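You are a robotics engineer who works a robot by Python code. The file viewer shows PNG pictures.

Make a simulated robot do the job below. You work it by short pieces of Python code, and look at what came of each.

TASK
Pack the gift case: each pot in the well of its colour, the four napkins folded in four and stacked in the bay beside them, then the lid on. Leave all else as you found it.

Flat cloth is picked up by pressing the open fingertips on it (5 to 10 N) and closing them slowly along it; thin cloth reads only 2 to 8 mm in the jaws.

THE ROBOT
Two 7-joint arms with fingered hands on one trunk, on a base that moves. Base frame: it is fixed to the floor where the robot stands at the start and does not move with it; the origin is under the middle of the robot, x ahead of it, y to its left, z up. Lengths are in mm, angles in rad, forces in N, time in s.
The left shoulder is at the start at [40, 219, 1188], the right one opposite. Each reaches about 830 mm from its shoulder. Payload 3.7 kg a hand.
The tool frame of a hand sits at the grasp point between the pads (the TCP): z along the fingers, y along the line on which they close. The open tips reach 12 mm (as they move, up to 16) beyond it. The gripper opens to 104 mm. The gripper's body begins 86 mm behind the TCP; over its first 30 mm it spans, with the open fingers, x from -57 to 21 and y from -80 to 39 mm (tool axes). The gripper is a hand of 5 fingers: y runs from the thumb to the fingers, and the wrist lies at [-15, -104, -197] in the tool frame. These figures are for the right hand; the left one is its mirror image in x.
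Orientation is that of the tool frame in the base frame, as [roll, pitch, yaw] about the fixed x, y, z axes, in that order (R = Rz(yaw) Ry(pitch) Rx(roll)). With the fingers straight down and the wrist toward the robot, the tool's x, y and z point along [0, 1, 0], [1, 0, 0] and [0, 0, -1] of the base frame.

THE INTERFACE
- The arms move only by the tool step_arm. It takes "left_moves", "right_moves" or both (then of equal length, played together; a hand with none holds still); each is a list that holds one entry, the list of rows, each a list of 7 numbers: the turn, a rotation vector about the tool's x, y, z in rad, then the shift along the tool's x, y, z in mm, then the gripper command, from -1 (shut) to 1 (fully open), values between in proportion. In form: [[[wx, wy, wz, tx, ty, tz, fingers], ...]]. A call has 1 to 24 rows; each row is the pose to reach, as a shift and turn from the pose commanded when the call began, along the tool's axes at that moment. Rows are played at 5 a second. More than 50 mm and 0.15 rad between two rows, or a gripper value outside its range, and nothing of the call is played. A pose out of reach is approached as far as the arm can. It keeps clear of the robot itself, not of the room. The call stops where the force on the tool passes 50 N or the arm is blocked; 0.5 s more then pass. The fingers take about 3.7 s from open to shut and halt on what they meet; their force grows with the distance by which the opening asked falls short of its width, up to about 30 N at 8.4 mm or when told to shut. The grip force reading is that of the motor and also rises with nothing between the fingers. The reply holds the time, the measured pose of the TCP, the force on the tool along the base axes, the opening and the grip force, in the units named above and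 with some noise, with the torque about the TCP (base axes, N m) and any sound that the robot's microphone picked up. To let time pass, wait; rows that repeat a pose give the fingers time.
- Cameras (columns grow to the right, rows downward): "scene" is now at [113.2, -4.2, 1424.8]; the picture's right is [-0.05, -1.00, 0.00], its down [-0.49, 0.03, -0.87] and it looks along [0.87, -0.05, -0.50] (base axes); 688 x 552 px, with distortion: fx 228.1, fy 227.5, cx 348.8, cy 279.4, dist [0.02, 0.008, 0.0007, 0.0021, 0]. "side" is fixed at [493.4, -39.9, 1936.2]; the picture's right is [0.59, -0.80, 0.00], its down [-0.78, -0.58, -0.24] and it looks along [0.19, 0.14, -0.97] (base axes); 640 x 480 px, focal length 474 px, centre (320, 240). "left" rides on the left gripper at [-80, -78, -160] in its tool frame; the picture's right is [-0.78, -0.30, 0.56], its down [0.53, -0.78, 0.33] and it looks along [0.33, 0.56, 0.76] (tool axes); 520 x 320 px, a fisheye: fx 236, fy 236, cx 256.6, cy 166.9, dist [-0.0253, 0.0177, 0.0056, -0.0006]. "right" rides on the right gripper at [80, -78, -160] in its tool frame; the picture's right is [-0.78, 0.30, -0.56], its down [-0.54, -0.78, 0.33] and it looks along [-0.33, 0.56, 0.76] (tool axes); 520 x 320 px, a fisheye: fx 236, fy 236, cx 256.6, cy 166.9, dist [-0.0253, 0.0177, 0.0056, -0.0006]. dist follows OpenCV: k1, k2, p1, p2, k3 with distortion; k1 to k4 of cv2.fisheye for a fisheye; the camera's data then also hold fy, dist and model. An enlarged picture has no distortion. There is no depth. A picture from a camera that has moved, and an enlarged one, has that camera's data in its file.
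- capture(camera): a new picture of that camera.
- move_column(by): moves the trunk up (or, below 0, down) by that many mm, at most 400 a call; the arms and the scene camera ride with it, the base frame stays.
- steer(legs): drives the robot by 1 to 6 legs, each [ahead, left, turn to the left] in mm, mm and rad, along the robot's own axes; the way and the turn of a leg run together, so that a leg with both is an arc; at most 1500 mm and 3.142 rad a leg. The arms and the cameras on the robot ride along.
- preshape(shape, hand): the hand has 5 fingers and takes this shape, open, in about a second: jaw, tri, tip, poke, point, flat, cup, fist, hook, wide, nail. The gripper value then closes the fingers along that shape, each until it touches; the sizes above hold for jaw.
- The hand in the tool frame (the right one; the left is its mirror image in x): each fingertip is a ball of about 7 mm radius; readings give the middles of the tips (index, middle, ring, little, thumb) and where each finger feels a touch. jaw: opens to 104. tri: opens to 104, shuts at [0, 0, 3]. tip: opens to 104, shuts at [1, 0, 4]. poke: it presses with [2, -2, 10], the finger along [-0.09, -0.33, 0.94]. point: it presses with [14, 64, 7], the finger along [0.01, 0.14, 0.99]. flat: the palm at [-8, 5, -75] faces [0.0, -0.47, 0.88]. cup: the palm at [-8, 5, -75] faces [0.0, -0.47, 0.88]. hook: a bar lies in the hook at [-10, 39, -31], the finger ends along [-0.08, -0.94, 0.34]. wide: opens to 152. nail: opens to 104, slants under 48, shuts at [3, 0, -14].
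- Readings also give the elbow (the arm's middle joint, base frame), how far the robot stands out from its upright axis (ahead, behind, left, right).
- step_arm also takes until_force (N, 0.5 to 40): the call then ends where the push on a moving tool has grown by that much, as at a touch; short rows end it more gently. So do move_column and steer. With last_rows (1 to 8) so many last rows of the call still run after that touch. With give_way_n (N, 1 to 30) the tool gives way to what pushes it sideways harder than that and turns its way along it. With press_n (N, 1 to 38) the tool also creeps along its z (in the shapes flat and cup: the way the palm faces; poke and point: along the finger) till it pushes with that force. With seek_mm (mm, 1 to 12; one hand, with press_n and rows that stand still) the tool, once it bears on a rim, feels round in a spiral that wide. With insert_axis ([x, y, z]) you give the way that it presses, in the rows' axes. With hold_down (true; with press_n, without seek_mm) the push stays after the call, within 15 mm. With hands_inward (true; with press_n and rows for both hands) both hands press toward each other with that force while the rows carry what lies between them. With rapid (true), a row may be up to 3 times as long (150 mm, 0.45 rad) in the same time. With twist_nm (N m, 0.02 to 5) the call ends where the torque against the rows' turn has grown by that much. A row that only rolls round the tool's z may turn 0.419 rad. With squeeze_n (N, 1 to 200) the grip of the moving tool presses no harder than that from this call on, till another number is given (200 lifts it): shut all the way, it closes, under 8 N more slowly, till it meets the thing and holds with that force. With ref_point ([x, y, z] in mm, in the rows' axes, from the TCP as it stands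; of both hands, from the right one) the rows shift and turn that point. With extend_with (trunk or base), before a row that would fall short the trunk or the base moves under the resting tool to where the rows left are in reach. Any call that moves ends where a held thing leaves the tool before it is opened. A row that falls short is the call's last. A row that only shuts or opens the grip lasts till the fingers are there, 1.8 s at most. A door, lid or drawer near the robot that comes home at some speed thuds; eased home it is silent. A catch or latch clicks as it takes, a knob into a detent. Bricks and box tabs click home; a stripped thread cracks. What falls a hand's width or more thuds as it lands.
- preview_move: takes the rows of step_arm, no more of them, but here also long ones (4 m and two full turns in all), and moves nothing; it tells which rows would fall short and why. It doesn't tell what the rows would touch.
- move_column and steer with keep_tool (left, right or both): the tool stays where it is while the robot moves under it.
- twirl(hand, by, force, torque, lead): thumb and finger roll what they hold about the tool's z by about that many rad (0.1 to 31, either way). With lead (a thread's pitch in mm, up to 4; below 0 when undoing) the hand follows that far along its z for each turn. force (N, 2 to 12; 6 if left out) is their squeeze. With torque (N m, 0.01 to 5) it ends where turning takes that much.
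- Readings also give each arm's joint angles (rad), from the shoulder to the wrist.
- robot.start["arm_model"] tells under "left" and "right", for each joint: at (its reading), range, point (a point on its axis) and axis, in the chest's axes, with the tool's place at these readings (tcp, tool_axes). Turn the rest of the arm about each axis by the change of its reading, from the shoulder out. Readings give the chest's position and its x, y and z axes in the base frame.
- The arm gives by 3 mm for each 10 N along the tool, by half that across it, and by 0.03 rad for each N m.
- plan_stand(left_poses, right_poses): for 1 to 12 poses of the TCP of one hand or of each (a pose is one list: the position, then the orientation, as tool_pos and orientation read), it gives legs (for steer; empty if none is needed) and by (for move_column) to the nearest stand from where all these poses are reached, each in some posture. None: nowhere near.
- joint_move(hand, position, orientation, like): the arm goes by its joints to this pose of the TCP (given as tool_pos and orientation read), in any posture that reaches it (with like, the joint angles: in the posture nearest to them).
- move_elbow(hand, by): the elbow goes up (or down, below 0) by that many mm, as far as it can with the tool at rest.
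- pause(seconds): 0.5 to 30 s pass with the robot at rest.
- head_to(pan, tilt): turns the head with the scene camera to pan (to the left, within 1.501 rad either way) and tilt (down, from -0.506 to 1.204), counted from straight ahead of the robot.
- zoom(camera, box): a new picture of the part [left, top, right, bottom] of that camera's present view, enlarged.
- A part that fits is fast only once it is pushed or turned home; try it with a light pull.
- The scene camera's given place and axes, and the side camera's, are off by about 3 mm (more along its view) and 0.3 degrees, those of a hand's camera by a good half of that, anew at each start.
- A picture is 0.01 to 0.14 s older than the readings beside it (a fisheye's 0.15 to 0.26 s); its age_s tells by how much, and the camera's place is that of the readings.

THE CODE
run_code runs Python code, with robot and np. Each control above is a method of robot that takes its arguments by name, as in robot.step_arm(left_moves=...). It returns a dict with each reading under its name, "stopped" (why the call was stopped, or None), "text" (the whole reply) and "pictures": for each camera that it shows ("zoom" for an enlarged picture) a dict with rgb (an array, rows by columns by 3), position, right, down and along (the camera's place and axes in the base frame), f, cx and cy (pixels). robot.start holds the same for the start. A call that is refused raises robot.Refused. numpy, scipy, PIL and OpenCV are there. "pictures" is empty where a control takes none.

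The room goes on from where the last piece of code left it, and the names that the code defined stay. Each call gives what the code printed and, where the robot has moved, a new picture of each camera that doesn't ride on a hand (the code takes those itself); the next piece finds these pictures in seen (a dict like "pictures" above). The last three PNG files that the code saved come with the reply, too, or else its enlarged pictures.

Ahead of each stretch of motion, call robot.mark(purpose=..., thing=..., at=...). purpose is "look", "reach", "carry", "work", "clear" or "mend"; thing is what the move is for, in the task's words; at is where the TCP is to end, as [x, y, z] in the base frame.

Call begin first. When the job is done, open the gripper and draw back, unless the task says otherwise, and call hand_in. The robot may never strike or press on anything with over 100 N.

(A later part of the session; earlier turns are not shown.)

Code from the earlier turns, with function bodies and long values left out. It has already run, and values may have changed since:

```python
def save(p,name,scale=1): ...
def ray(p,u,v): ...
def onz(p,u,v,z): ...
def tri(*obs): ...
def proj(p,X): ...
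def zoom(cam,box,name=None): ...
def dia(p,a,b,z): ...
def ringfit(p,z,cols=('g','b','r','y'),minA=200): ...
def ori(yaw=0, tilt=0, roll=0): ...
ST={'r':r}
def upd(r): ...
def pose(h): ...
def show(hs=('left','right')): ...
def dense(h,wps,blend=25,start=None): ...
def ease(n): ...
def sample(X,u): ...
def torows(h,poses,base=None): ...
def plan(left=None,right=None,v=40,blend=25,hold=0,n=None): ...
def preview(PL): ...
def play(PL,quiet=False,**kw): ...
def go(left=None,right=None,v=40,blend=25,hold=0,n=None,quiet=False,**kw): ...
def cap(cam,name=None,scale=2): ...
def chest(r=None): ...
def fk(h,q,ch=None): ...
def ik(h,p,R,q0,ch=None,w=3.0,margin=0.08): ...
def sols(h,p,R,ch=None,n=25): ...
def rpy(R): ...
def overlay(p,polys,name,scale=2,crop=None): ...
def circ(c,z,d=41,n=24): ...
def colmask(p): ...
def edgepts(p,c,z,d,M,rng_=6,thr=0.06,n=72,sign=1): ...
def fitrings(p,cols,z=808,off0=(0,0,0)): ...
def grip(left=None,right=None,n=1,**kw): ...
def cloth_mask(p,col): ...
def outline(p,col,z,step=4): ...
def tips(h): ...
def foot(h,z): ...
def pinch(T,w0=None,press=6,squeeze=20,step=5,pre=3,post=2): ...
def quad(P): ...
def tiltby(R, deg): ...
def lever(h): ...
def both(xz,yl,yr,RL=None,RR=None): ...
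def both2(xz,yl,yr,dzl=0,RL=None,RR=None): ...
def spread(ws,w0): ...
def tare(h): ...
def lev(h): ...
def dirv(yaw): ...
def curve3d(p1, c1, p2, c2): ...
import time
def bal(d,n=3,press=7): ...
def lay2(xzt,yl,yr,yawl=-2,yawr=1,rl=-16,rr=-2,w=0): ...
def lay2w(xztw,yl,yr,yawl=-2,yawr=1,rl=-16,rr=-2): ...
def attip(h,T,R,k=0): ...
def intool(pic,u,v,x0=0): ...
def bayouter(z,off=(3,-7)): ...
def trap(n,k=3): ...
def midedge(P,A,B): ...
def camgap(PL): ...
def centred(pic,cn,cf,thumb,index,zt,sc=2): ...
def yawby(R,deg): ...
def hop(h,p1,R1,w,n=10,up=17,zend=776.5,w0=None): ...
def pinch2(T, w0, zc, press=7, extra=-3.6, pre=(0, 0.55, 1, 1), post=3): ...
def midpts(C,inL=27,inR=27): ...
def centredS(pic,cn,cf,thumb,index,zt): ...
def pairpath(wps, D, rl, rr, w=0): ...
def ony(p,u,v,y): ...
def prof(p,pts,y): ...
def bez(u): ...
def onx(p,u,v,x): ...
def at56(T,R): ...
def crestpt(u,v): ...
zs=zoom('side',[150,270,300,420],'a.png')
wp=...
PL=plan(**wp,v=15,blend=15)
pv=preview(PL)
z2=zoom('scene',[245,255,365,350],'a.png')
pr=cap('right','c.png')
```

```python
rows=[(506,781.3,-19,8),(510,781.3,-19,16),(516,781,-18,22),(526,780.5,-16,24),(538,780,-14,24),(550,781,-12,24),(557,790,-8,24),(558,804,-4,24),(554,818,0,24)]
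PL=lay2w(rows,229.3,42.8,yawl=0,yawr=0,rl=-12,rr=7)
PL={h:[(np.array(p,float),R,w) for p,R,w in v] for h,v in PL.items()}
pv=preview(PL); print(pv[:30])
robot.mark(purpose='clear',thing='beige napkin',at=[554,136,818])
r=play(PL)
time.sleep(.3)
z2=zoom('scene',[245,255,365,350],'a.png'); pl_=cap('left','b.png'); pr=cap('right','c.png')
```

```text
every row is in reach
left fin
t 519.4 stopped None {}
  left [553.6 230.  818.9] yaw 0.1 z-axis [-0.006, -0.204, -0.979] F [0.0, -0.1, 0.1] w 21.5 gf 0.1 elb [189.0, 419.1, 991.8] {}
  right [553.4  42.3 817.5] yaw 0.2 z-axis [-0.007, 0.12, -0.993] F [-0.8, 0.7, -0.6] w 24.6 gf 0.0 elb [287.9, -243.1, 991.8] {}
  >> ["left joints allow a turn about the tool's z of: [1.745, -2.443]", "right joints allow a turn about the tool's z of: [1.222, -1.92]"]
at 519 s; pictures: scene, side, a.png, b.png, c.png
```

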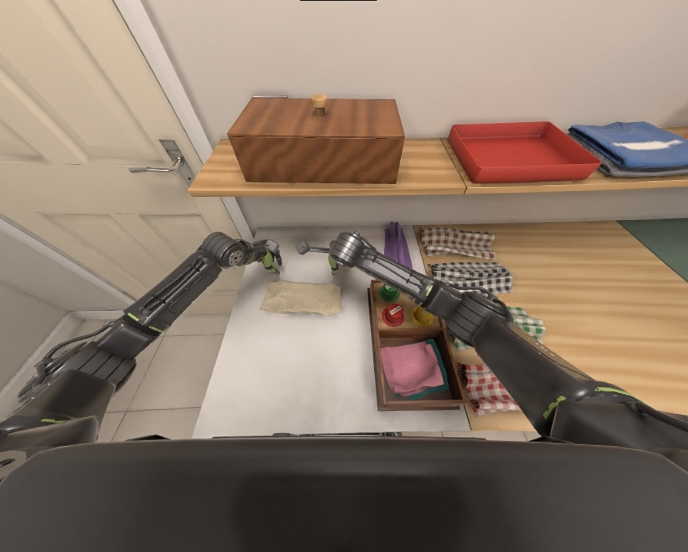

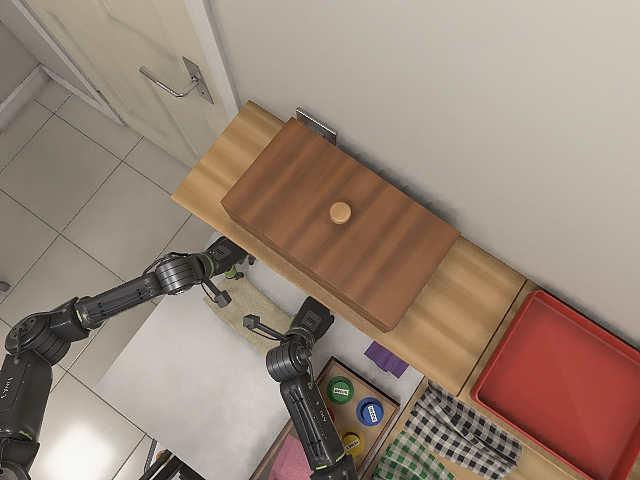

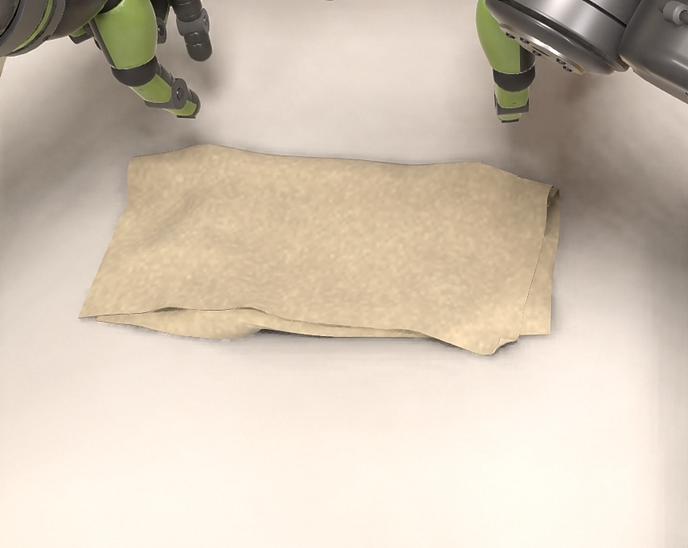

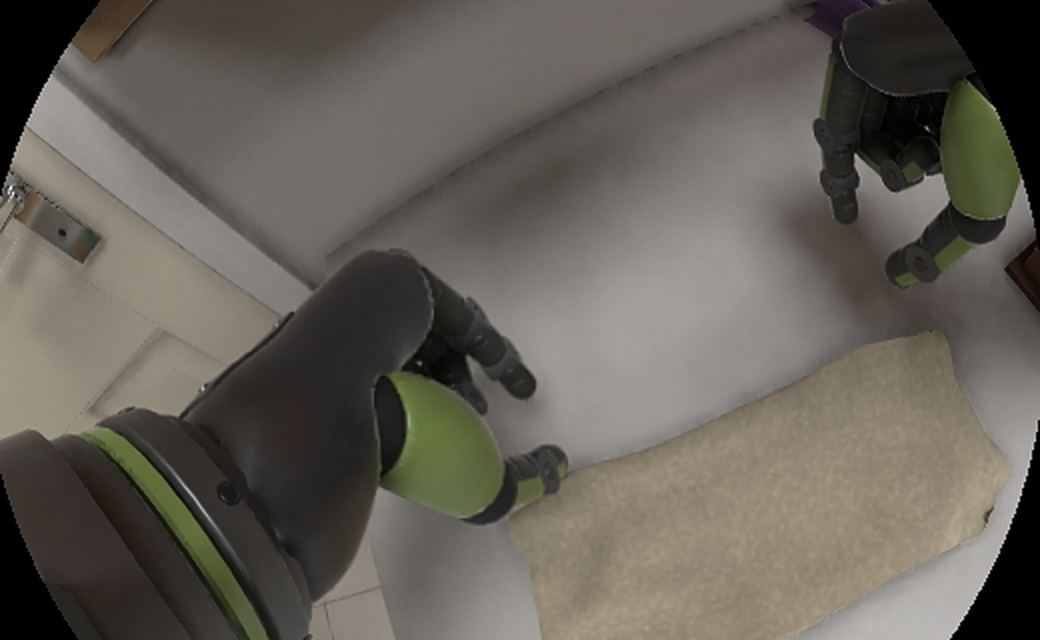

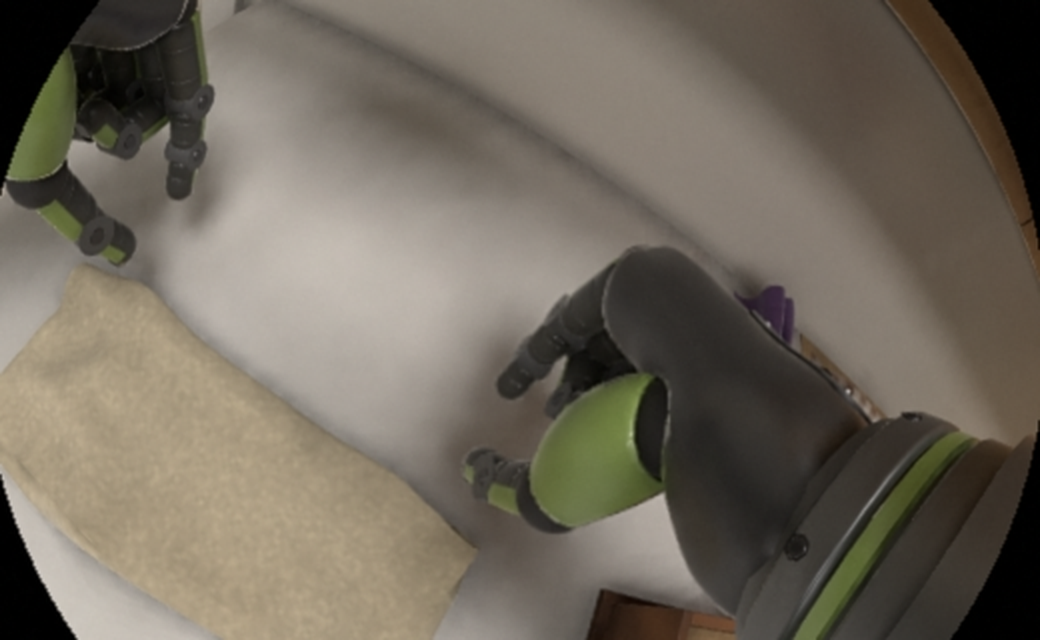

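```python
Q={}
for n,(u,v,z) in dict(TL=(79,318,759),BLc=(95,319,757),FL=(128,157,760),FR=(558,187,760),BR=(551,334,757),TR=(520,335,760),TR2=(492,354,762),nm=(320,335,757),nmt=(320,322,761),fm=(335,157,763)).items(): Q[n]=onz(z2,u,v,z); print(n,Q[n].round(1))
for n,(u,v,z) in dict(FR=(477,549,763),FL=(80,266,764),fm=(290,410,766)).items(): print('right',n,onz(pr,u/2,v/2,z).round(1))
for n,(u,v,z) in dict(FR=(940,330,763),FL=(508,522,764),BR=(1008,472,761)).items(): print('left',n,onz(pl_,u/2,v/2,z).round(1))
zb=zoom('scene',[360,315,475,415],'a.png'); zc=zoom('side',[245,400,345,480],'b.png')
```

```text
TL [428.7 280.4 759. ]
BLc [429.2 272.5 757. ]
FL [534.  275.6 760. ]
FR [513.5  23.1 760. ]
BR [420.7  25.3 757. ]
TR [418.5  41.8 760. ]
TR2 [406.3  56.  762. ]
nm [419.8 149.4 757. ]
nmt [425.5 149.5 761. ]
fm [532.2 153.6 763. ]
right FR [507.2  12.4 763. ]
right FL [528.2 266.5 764. ]
right fm [527.4 123.7 766. ]
left FR [508.6  16.8 763. ]
left FL [528.6 270.4 764. ]
left BR [425.7  25.9 761. ]
at 519 s; pictures: a.png, b.png
```

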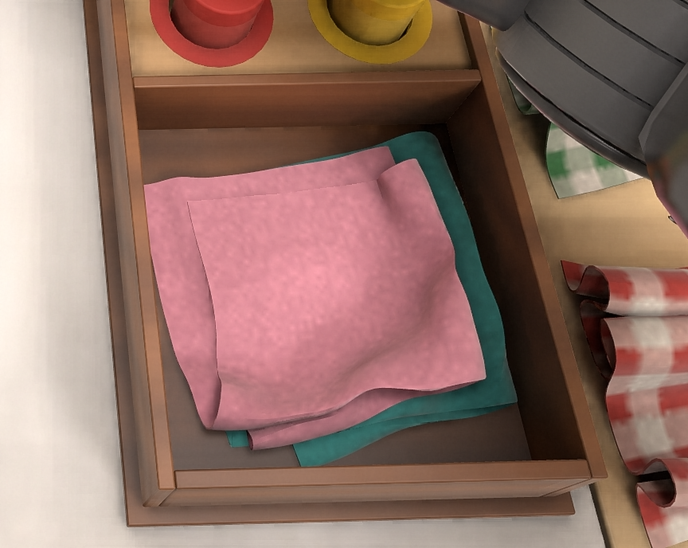

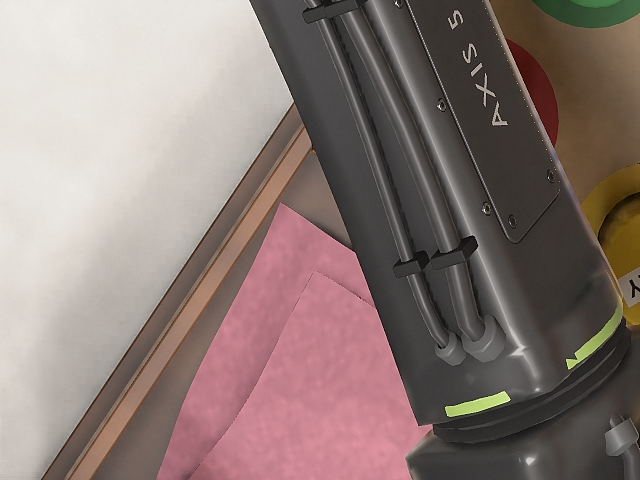

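```python
RR=tiltby(ori(86.8,0,0),-0.9)
pl0,Rl=pose('left'); pr0,Rr=pose('right')
PL=plan(right=[([505,105,812],ori(55,0,2),56),([476,139,796],RR,56),([475.5,140.5,778.5],RR,56)],left=[([520,280,830],ori(0,0,-12),24),([470,310,838],ori(0,0,-12),20)],v=34,blend=15)
pv=preview(PL); print(len(PL['left']),camgap(PL).min(),pv[:200])
if pv.startswith('every'):
    robot.mark(purpose='reach',thing='beige napkin',at=[475.5,140.5,771])
    r=play(PL); tare('right')
    p,R=pose('right')
    r=play({'right':[(np.r_[475.5,140.5,z],R,56) for z in (774,771,770,770,770)]},press_n=7.5); print(lev('right'),ST['r']['right_fingertips'])
time.sleep(.3)
z2=zoom('scene',[245,255,365,350],'a.png'); pr=cap('right','b.png')
```

```text
16 85.0 every row is in reach
left fingertips at the last pose, as now bent (base frame): [[489.0, 309.0, 833.0], [467.0, 328.0, 880.0], [463.0, 346.0, 885.0], [462.0, 358.0, 889.0], [451.0, 309.0, 833.0]]
ri
t 523.1 stopped None {}
  left [471.3 309.5 836.5] yaw 0.2 z-axis [0.002, -0.212, -0.977] F [0.0, -0.1, 0.1] w 19.4 gf 0.1 elb [102.1, 496.0, 1044.0] {}
  right [476.2 141.6 778.4] yaw 86.6 z-axis [-0.0, -0.007, -1.0] F [0.4, -0.2, -0.1] w 54.8 gf 0.1 elb [307.9, -196.0, 1019.1] {}
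  >> ["left joints allow a turn about the tool's z of: [3.142, -2.443]", "right joints allow a turn about the tool's z of: [1.745, -0.524]"]
t 524.6 stopped None {}
  right [476.4 140.8 771.3] yaw 86.6 z-axis [0.001, -0.011, -1.0] F [0.2, -0.4, 8.9] w 57.4 gf 0.1 elb [305.8, -192.9, 1016.9] {}
  >> ["right joints allow a turn about the tool's z of: [1.745, -0.524]"]
(10.0, -41.6) [[0.3, 34.9, 3.8], [-9.4, -4.1, -47.4], [-25.2, -6.6, -55.1], [-36.4, -8.8, -62.5], [-0.5, -36.4, 2.7]]
at 525 s; pictures: scene, side, a.png, b.png
```

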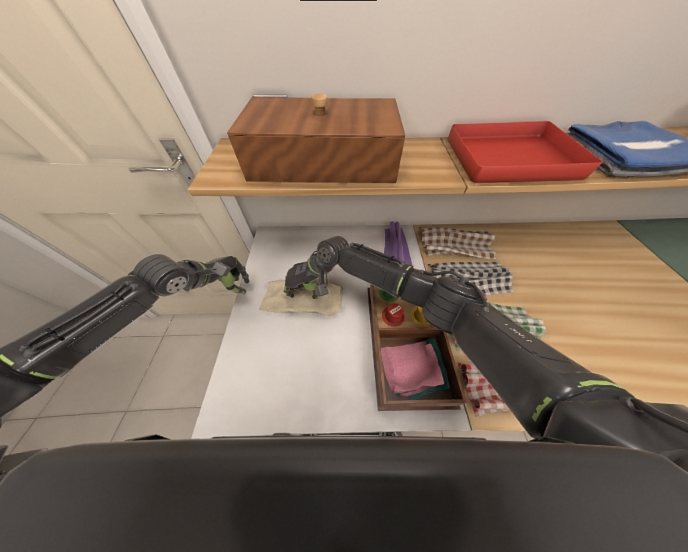

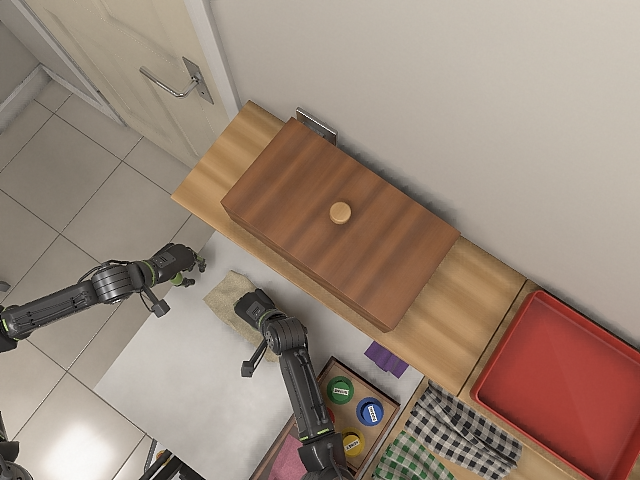

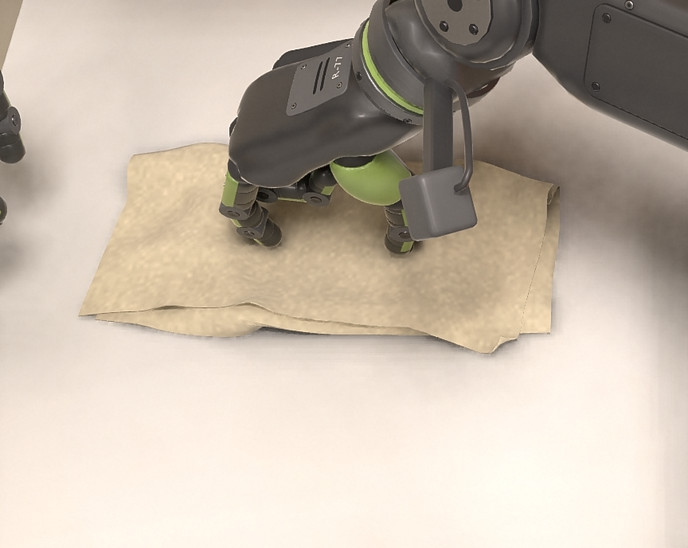

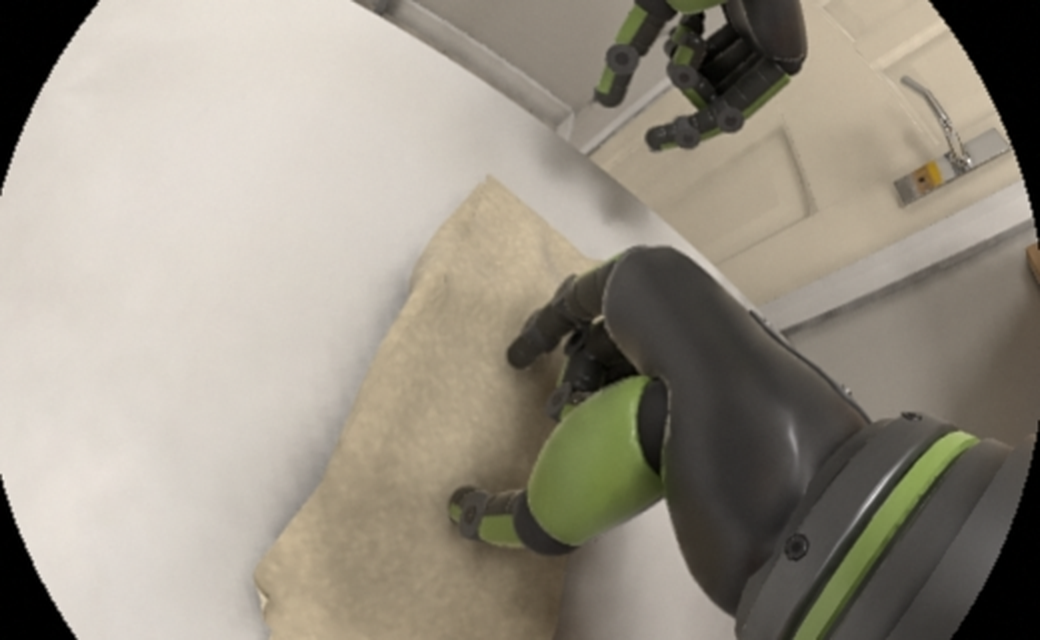

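```python
robot.mark(purpose='work',thing='beige napkin',at=[476,141,770])
bal({'right':-0.8},n=3,press=8); print(ST['r']['right_fingertips'])
```

```text
t 525.9 stopped None {}
  right [476.9 141.  771.1] yaw 86.5 z-axis [0.002, -0.018, -1.0] F [1.0, -0.6, 7.2] w 54.5 gf 0.0 elb [307.0, -192.1, 1017.2] {'right_touch': [[2.6, 38.0, 11.4], None, None, None, None]}
  >> ["right joints allow a turn about the tool's z of: [1.745, -0.524]"]
{'right': (7.4, 26.9)}
[[0.3, 34.9, 3.8], [-9.4, -4.1, -47.4], [-25.2, -6.6, -55.1], [-36.4, -8.8, -62.5], [0.5, -34.1, 3.3]]
at 526 s; pictures: scene, side
```

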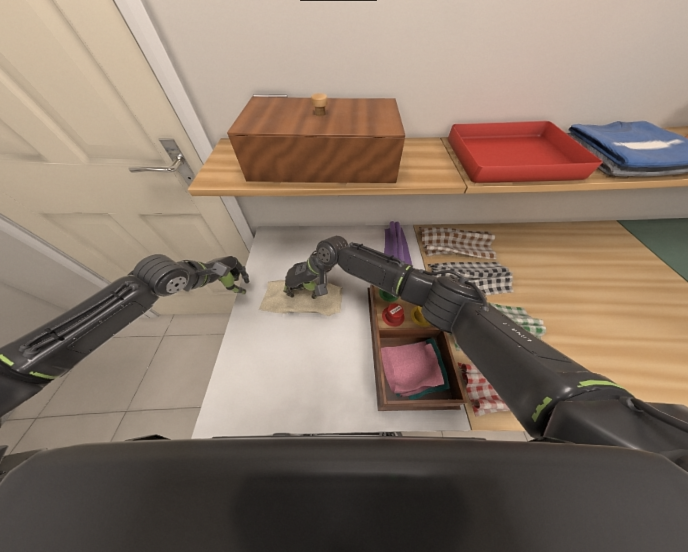

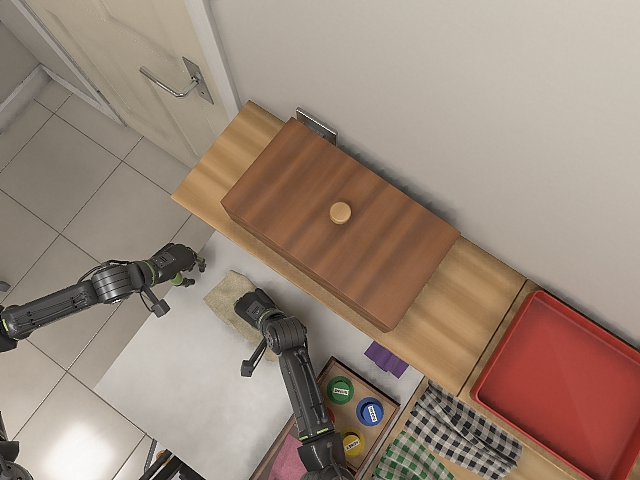

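```python
p,R=pose('right'); R2=tiltby(R,0.33)
r=play({'right':[(p,R2,56)]*1+[(p,R2,0)]*14},press_n=8.5,squeeze_n=16); print(lev('right'),ST['r']['right_fingertips'])
time.sleep(.6)
z2=zoom('scene',[245,255,365,350],'a.png'); pr=cap('right','b.png'); pl_=zoom('left',[280,20,480,220],'c.png')
```

```text
t 529.4 stopped None {}
  right [476.1 142.1 772.3] yaw 86.6 z-axis [0.006, -0.018, -1.0] F [0.5, 1.1, 8.4] w 0.0 gf 15.6 elb [307.0, -192.1, 1017.2] {}
  >> ["right joints allow a turn about the tool's z of: [1.745, -0.524]"]
(8.9, -6.8) [[1.4, 6.1, 4.9], [-8.4, -4.4, -54.7], [-25.1, -6.8, -61.8], [-35.3, -6.9, -68.0], [0.1, -8.9, 3.6]]
at 529 s; pictures: scene, side, a.png, b.png, c.png
```

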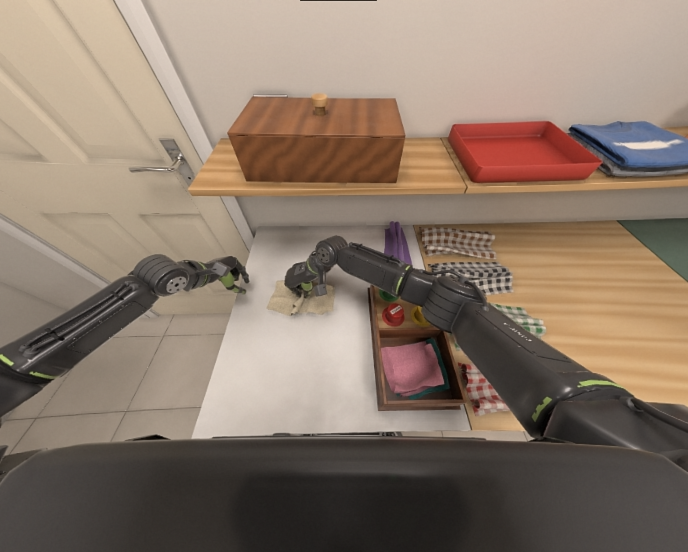

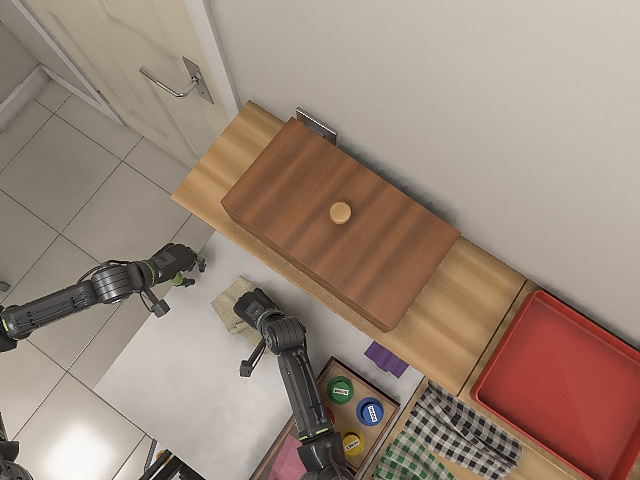

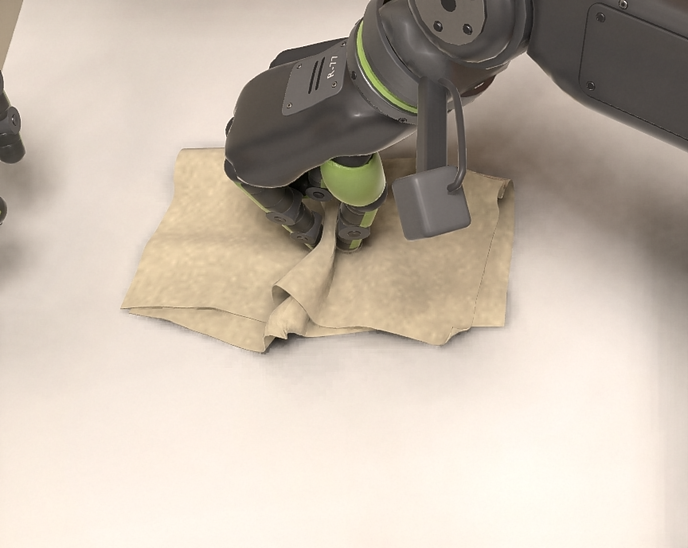

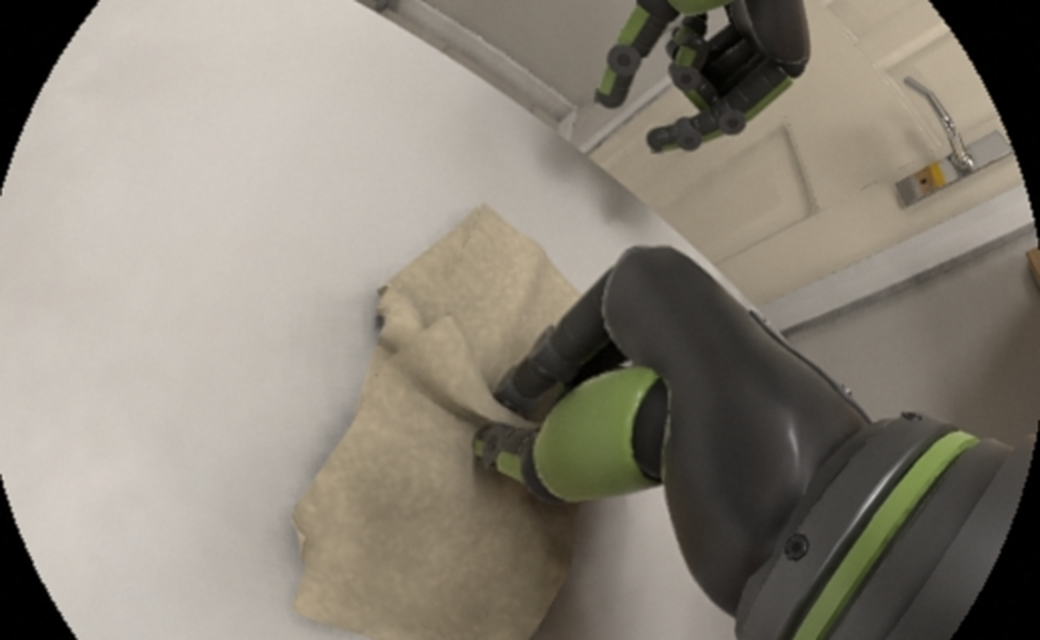

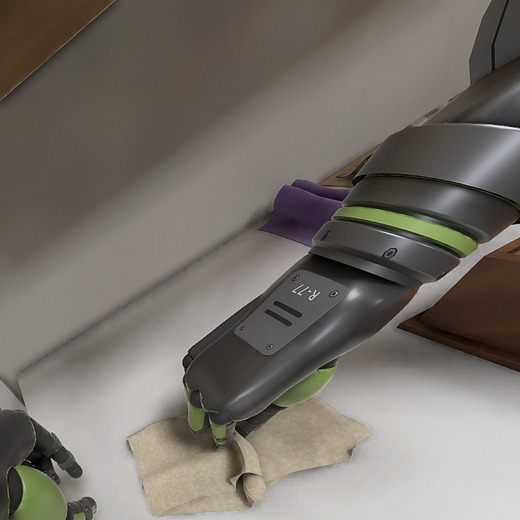

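```python
p,R=pose('right')
r=play({'right':[(p+[0,0,dz],R,0) for dz in (3,8,15,23,31,38,42)]},squeeze_n=16)
time.sleep(.4)
z2=zoom('scene',[260,260,350,335],'a.png'); pr=cap('right','b.png'); pl_=zoom('left',[300,120,430,240],'c.png')
```

```text
t 531.2 stopped None {}
  right [475.8 139.5 809.9] yaw 86.5 z-axis [0.004, -0.023, -1.0] F [0.3, 0.4, -0.6] w 0.0 gf 15.9 elb [315.1, -203.9, 1030.1] {}
  >> ["right joints allow a turn about the tool's z of: [1.745, -0.524]"]
at 531 s; pictures: scene, side, a.png, b.png, c.png
```

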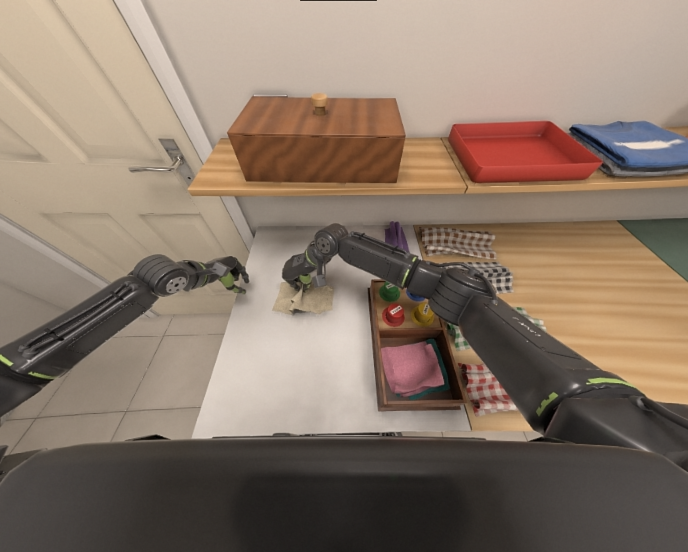

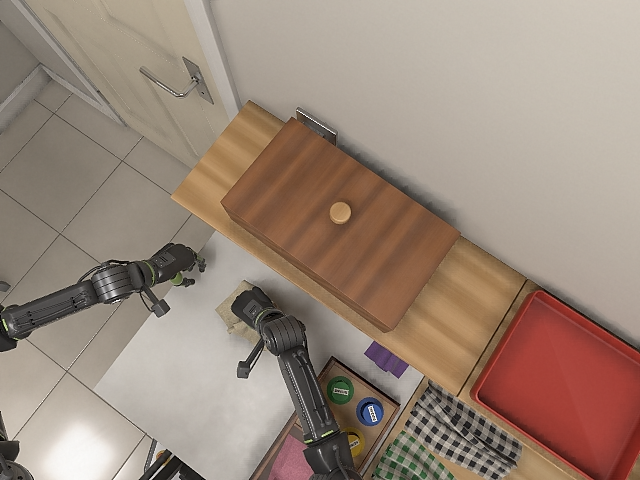

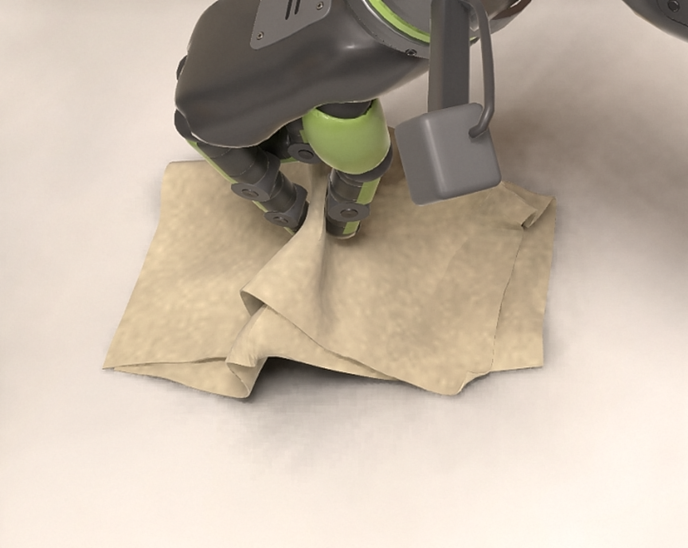

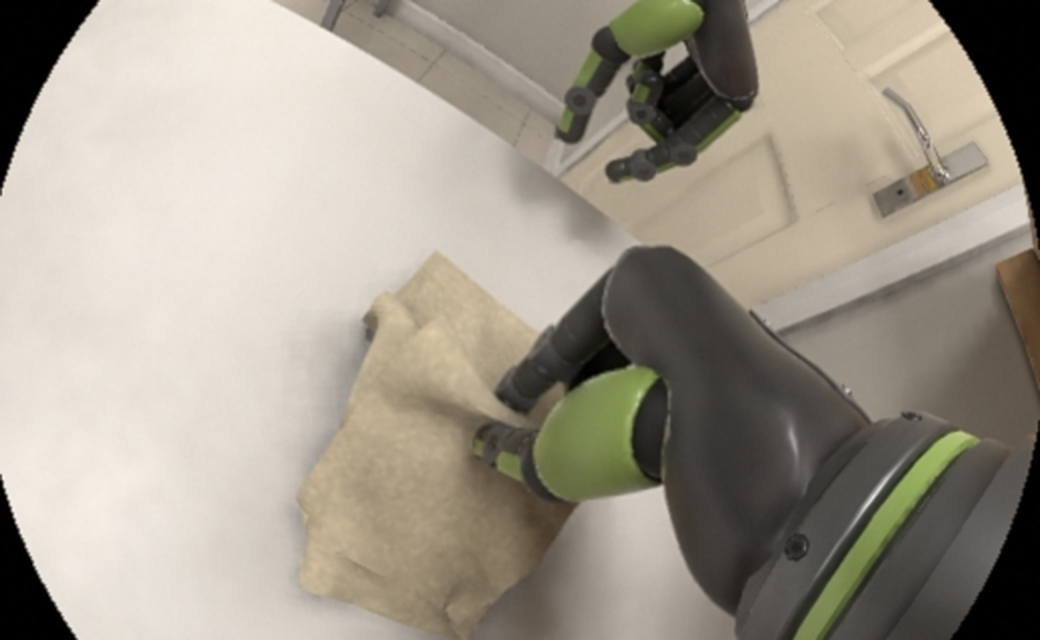

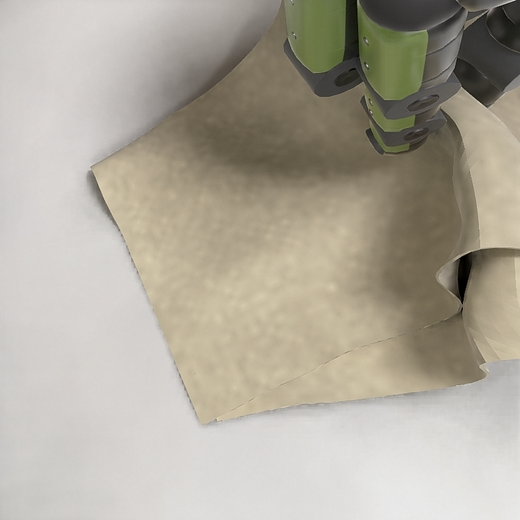

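```python
p,R=pose('right'); RR=ori(88,0,0)
PL=plan(right=[([474,139.5,862],R,0),([462,134,908],RR,0),([410,108,932],RR,0),([340,66,938],RR,0)],v=20,blend=22)
pv=preview(PL); print(len(PL['right']),pv[:100])
robot.mark(purpose='carry',thing='beige napkin',at=[340,66,938])
r=play(PL,squeeze_n=16)
time.sleep(.5)
z2=zoom('scene',[270,280,370,365],'a.png'); pr=cap('right','b.png'); pl_=cap('left','c.png')
```

```text
15 every row is in reach
right fingertips at the last pose, as now bent (base frame): [[339.0, 72.0, 93
t 534.7 stopped None {}
  right [341.   65.7 937.9] yaw 87.8 z-axis [-0.004, 0.007, -1.0] F [0.4, 0.4, -0.4] w 0.0 gf 16.5 elb [309.0, -320.9, 1055.1] {}
  >> ["right joints allow a turn about the tool's z of: [2.618, -3.142]"]
at 536 s; pictures: scene, side, a.png, b.png, c.png
```

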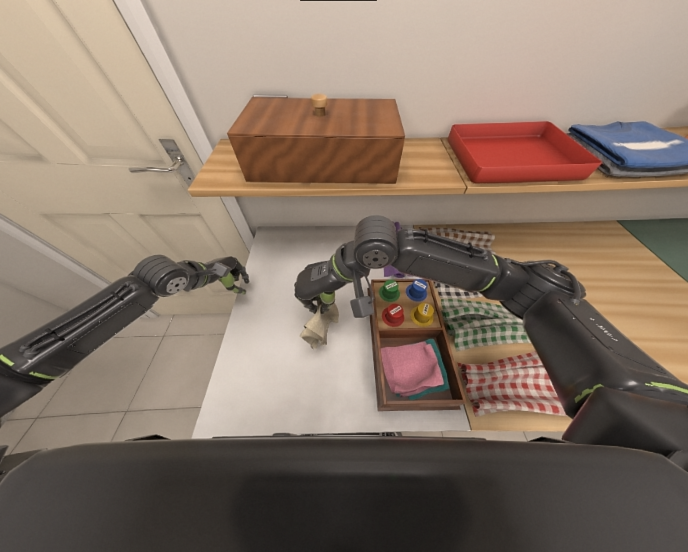

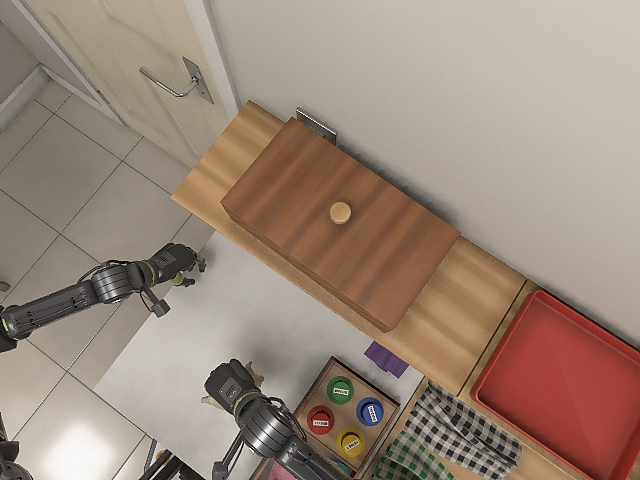

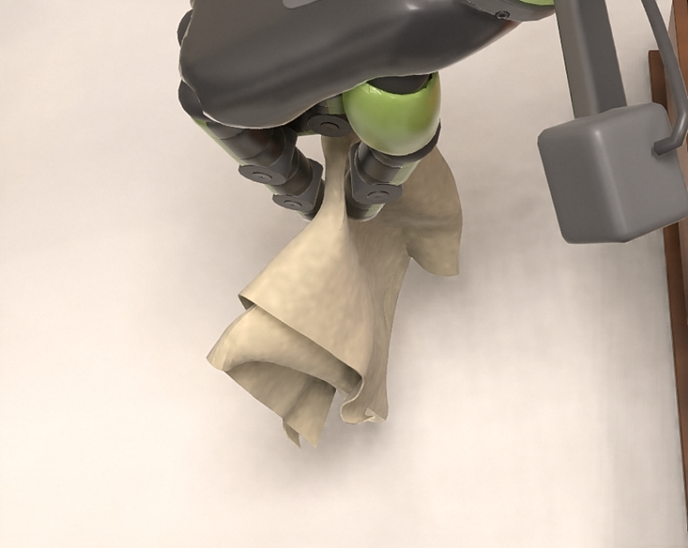

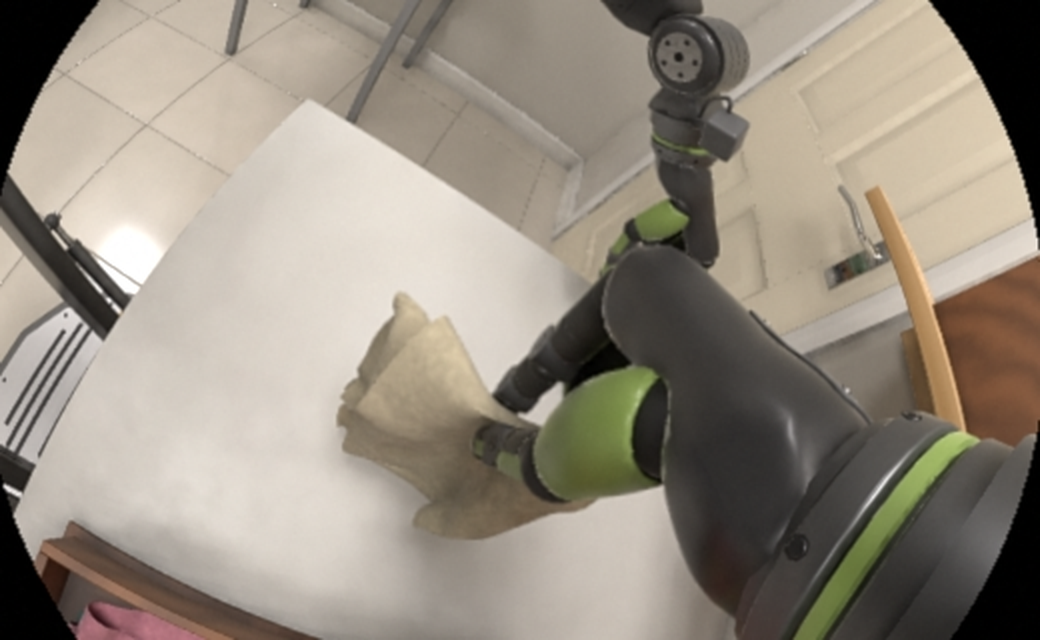

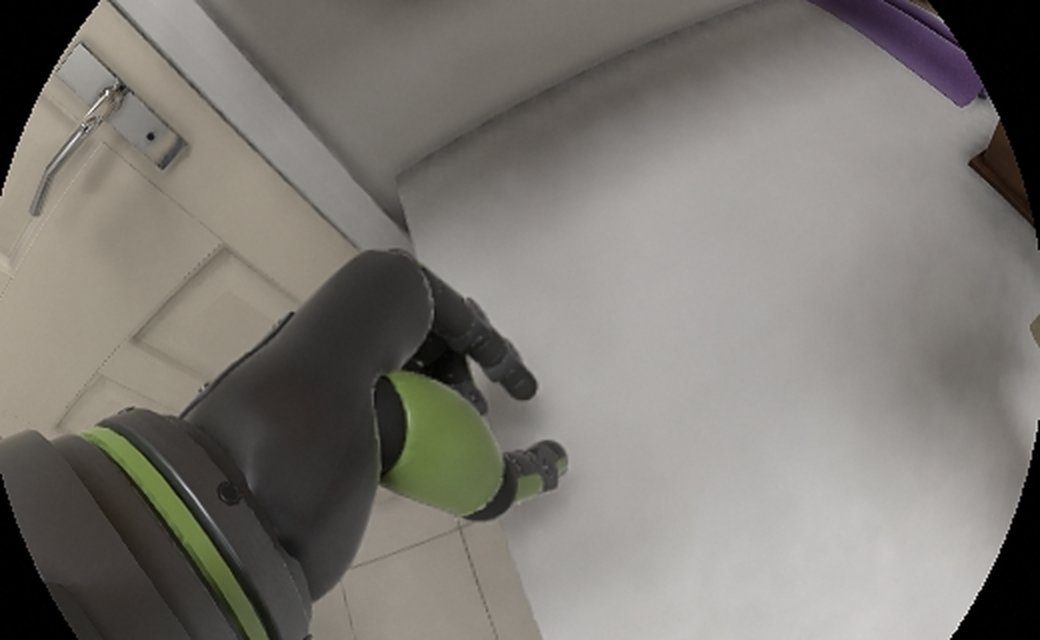

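```python
print('TCP',pose('right')[0])
print('ridge near top',tri((z2,240,297),(pr,446/2,316/2)))
print('ridge near inner',tri((z2,208,359),(pr,402/2,293/2)))
print('near right corner',tri((z2,386,420),(pr,345/2,452/2)))
print('far right corner',tri((z2,458,275),(pr,416/2,525/2)))
zs=zoom('side',[190,340,290,430],'a.png'); zb=zoom('scene',[360,315,475,415],'b.png'); zc=zoom('right',[150,130,310,290],'c.png')
for n,(u,v,z) in dict(pFL=(145,185,775),pFR=(388,147,780),pfoldF=(415,160,790),pfoldN=(485,380,795),pNL=(215,430,785),tF=(435,135,772),tN=(516,402,772),tNL=(300,465,765)).items(): print(n,onz(zb,u,v,z).round(1))
```

```text
TCP [341.   65.7 937.9]
ridge near top (array([302.2 , 100.  , 927.71]), array([1.26, 1.26]))
ridge near inner (array([284.56, 110.52, 910.97]), array([1.23, 1.23]))
near right corner (array([316.95,  63.67, 762.27]), array([0.52, 0.52]))
far right corner (array([387.79,  35.49, 759.04]), array([0.77, 0.77]))
pFL [304.1 -85.1 775. ]
pFR [ 321.9 -207.3  780. ]
pfoldF [ 311.7 -215.8  790. ]
pfoldN [ 211.2 -224.6  795. ]
pNL [ 192.7 -105.7  785. ]
tF [ 331.2 -235.2  772. ]
tN [ 206.5 -245.1  772. ]
tNL [ 181.9 -145.4  765. ]
at 536 s; pictures: a.png, b.png, c.png
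```

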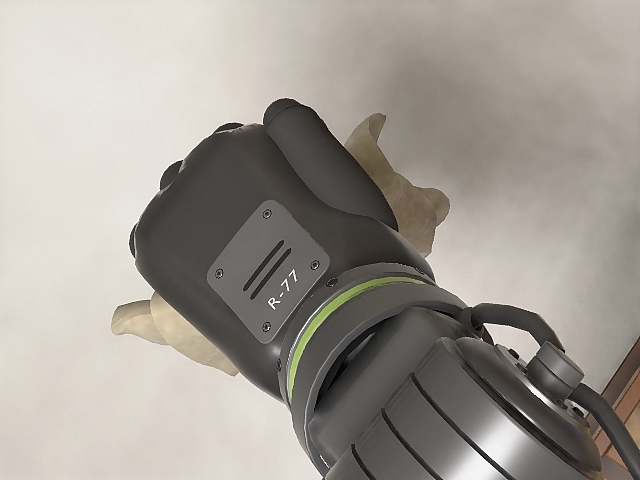

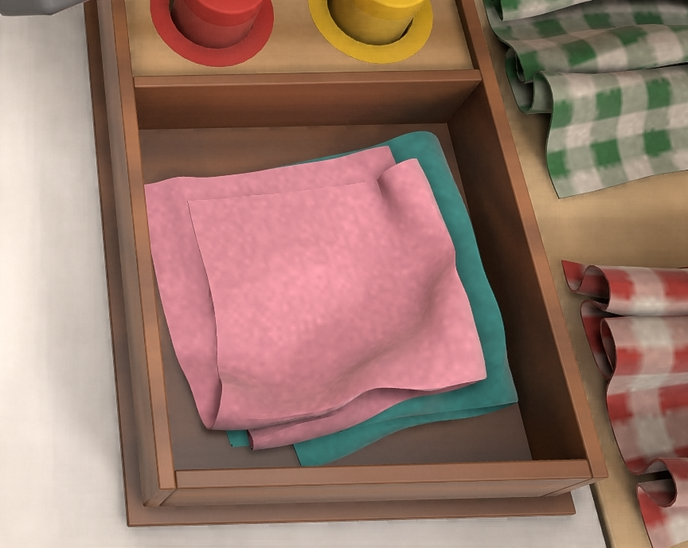

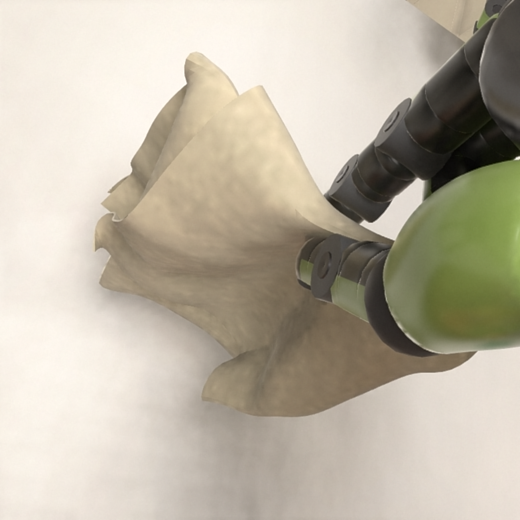

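```python
def Rb(t,y=102): return ori(y,t,0)
wpA=[([280,0,948],Rb(3,96),0),([259,-90,952],Rb(9),0),([257,-200,948],Rb(15),0),([257,-275,940],Rb(19),0),([257,-294,922],Rb(19),0),([257,-266,906],Rb(18),0),([257,-235,890],Rb(17),0),([257,-205,868],Rb(15),0),([257,-178,842],Rb(14),0),([257,-152,822],Rb(13),0),([257,-128,808],Rb(12),0)]
PL=plan(right=wpA,v=22,blend=14)
print(len(PL['right']),preview(PL))
```

```text
29 every row is in reach
right fingertips at the last pose, as now bent (base frame): [[255.0, -122.0, 805.0], [269.0, -141.0, 866.0], [286.0, -141.0, 872.0], [298.0, -140.0, 876.0], [260.0, -137.0, 803.0]]
at 536 s; pictures: scene, side
```

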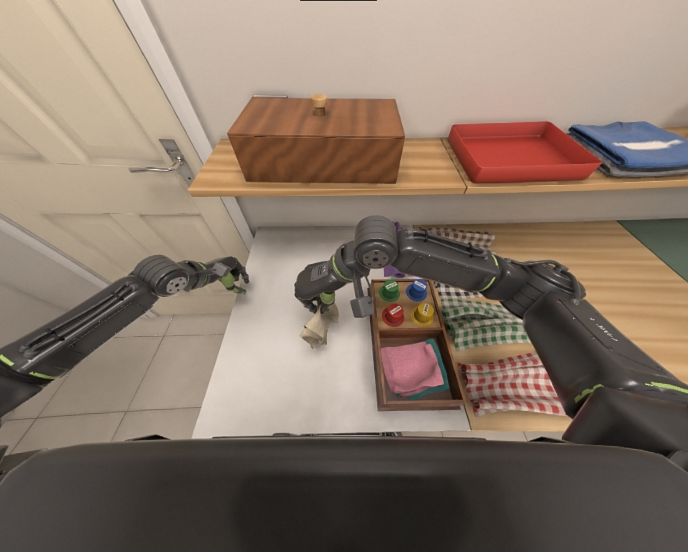

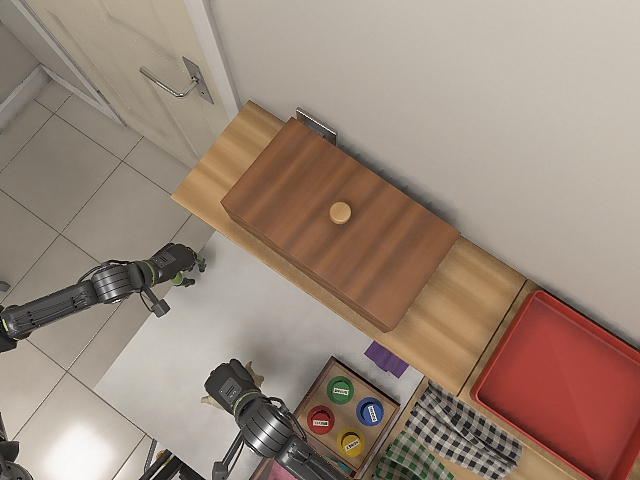

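```python
PL=plan(right=wpA[:7],v=26,blend=14)
robot.mark(purpose='carry',thing='beige napkin',at=[257,-128,808])
r=play(PL,squeeze_n=16)
time.sleep(.4)
zb=zoom('scene',[365,310,490,415],'a.png'); pr=cap('right','b.png'); zs=zoom('side',[260,400,380,480],'c.png')
```

```text
t 540.1 stopped None {}
  right [ 258.1 -236.3  890.9] yaw 102.5 z-axis [-0.061, 0.284, -0.957] F [0.5, 0.0, -0.1] w 0.0 gf 16.1 elb [74.0, -533.0, 1154.0] {}
  >> ["right joints allow a turn about the tool's z of: [0.873, -2.443]"]
at 540 s; pictures: scene, side, a.png, b.png, c.png
```

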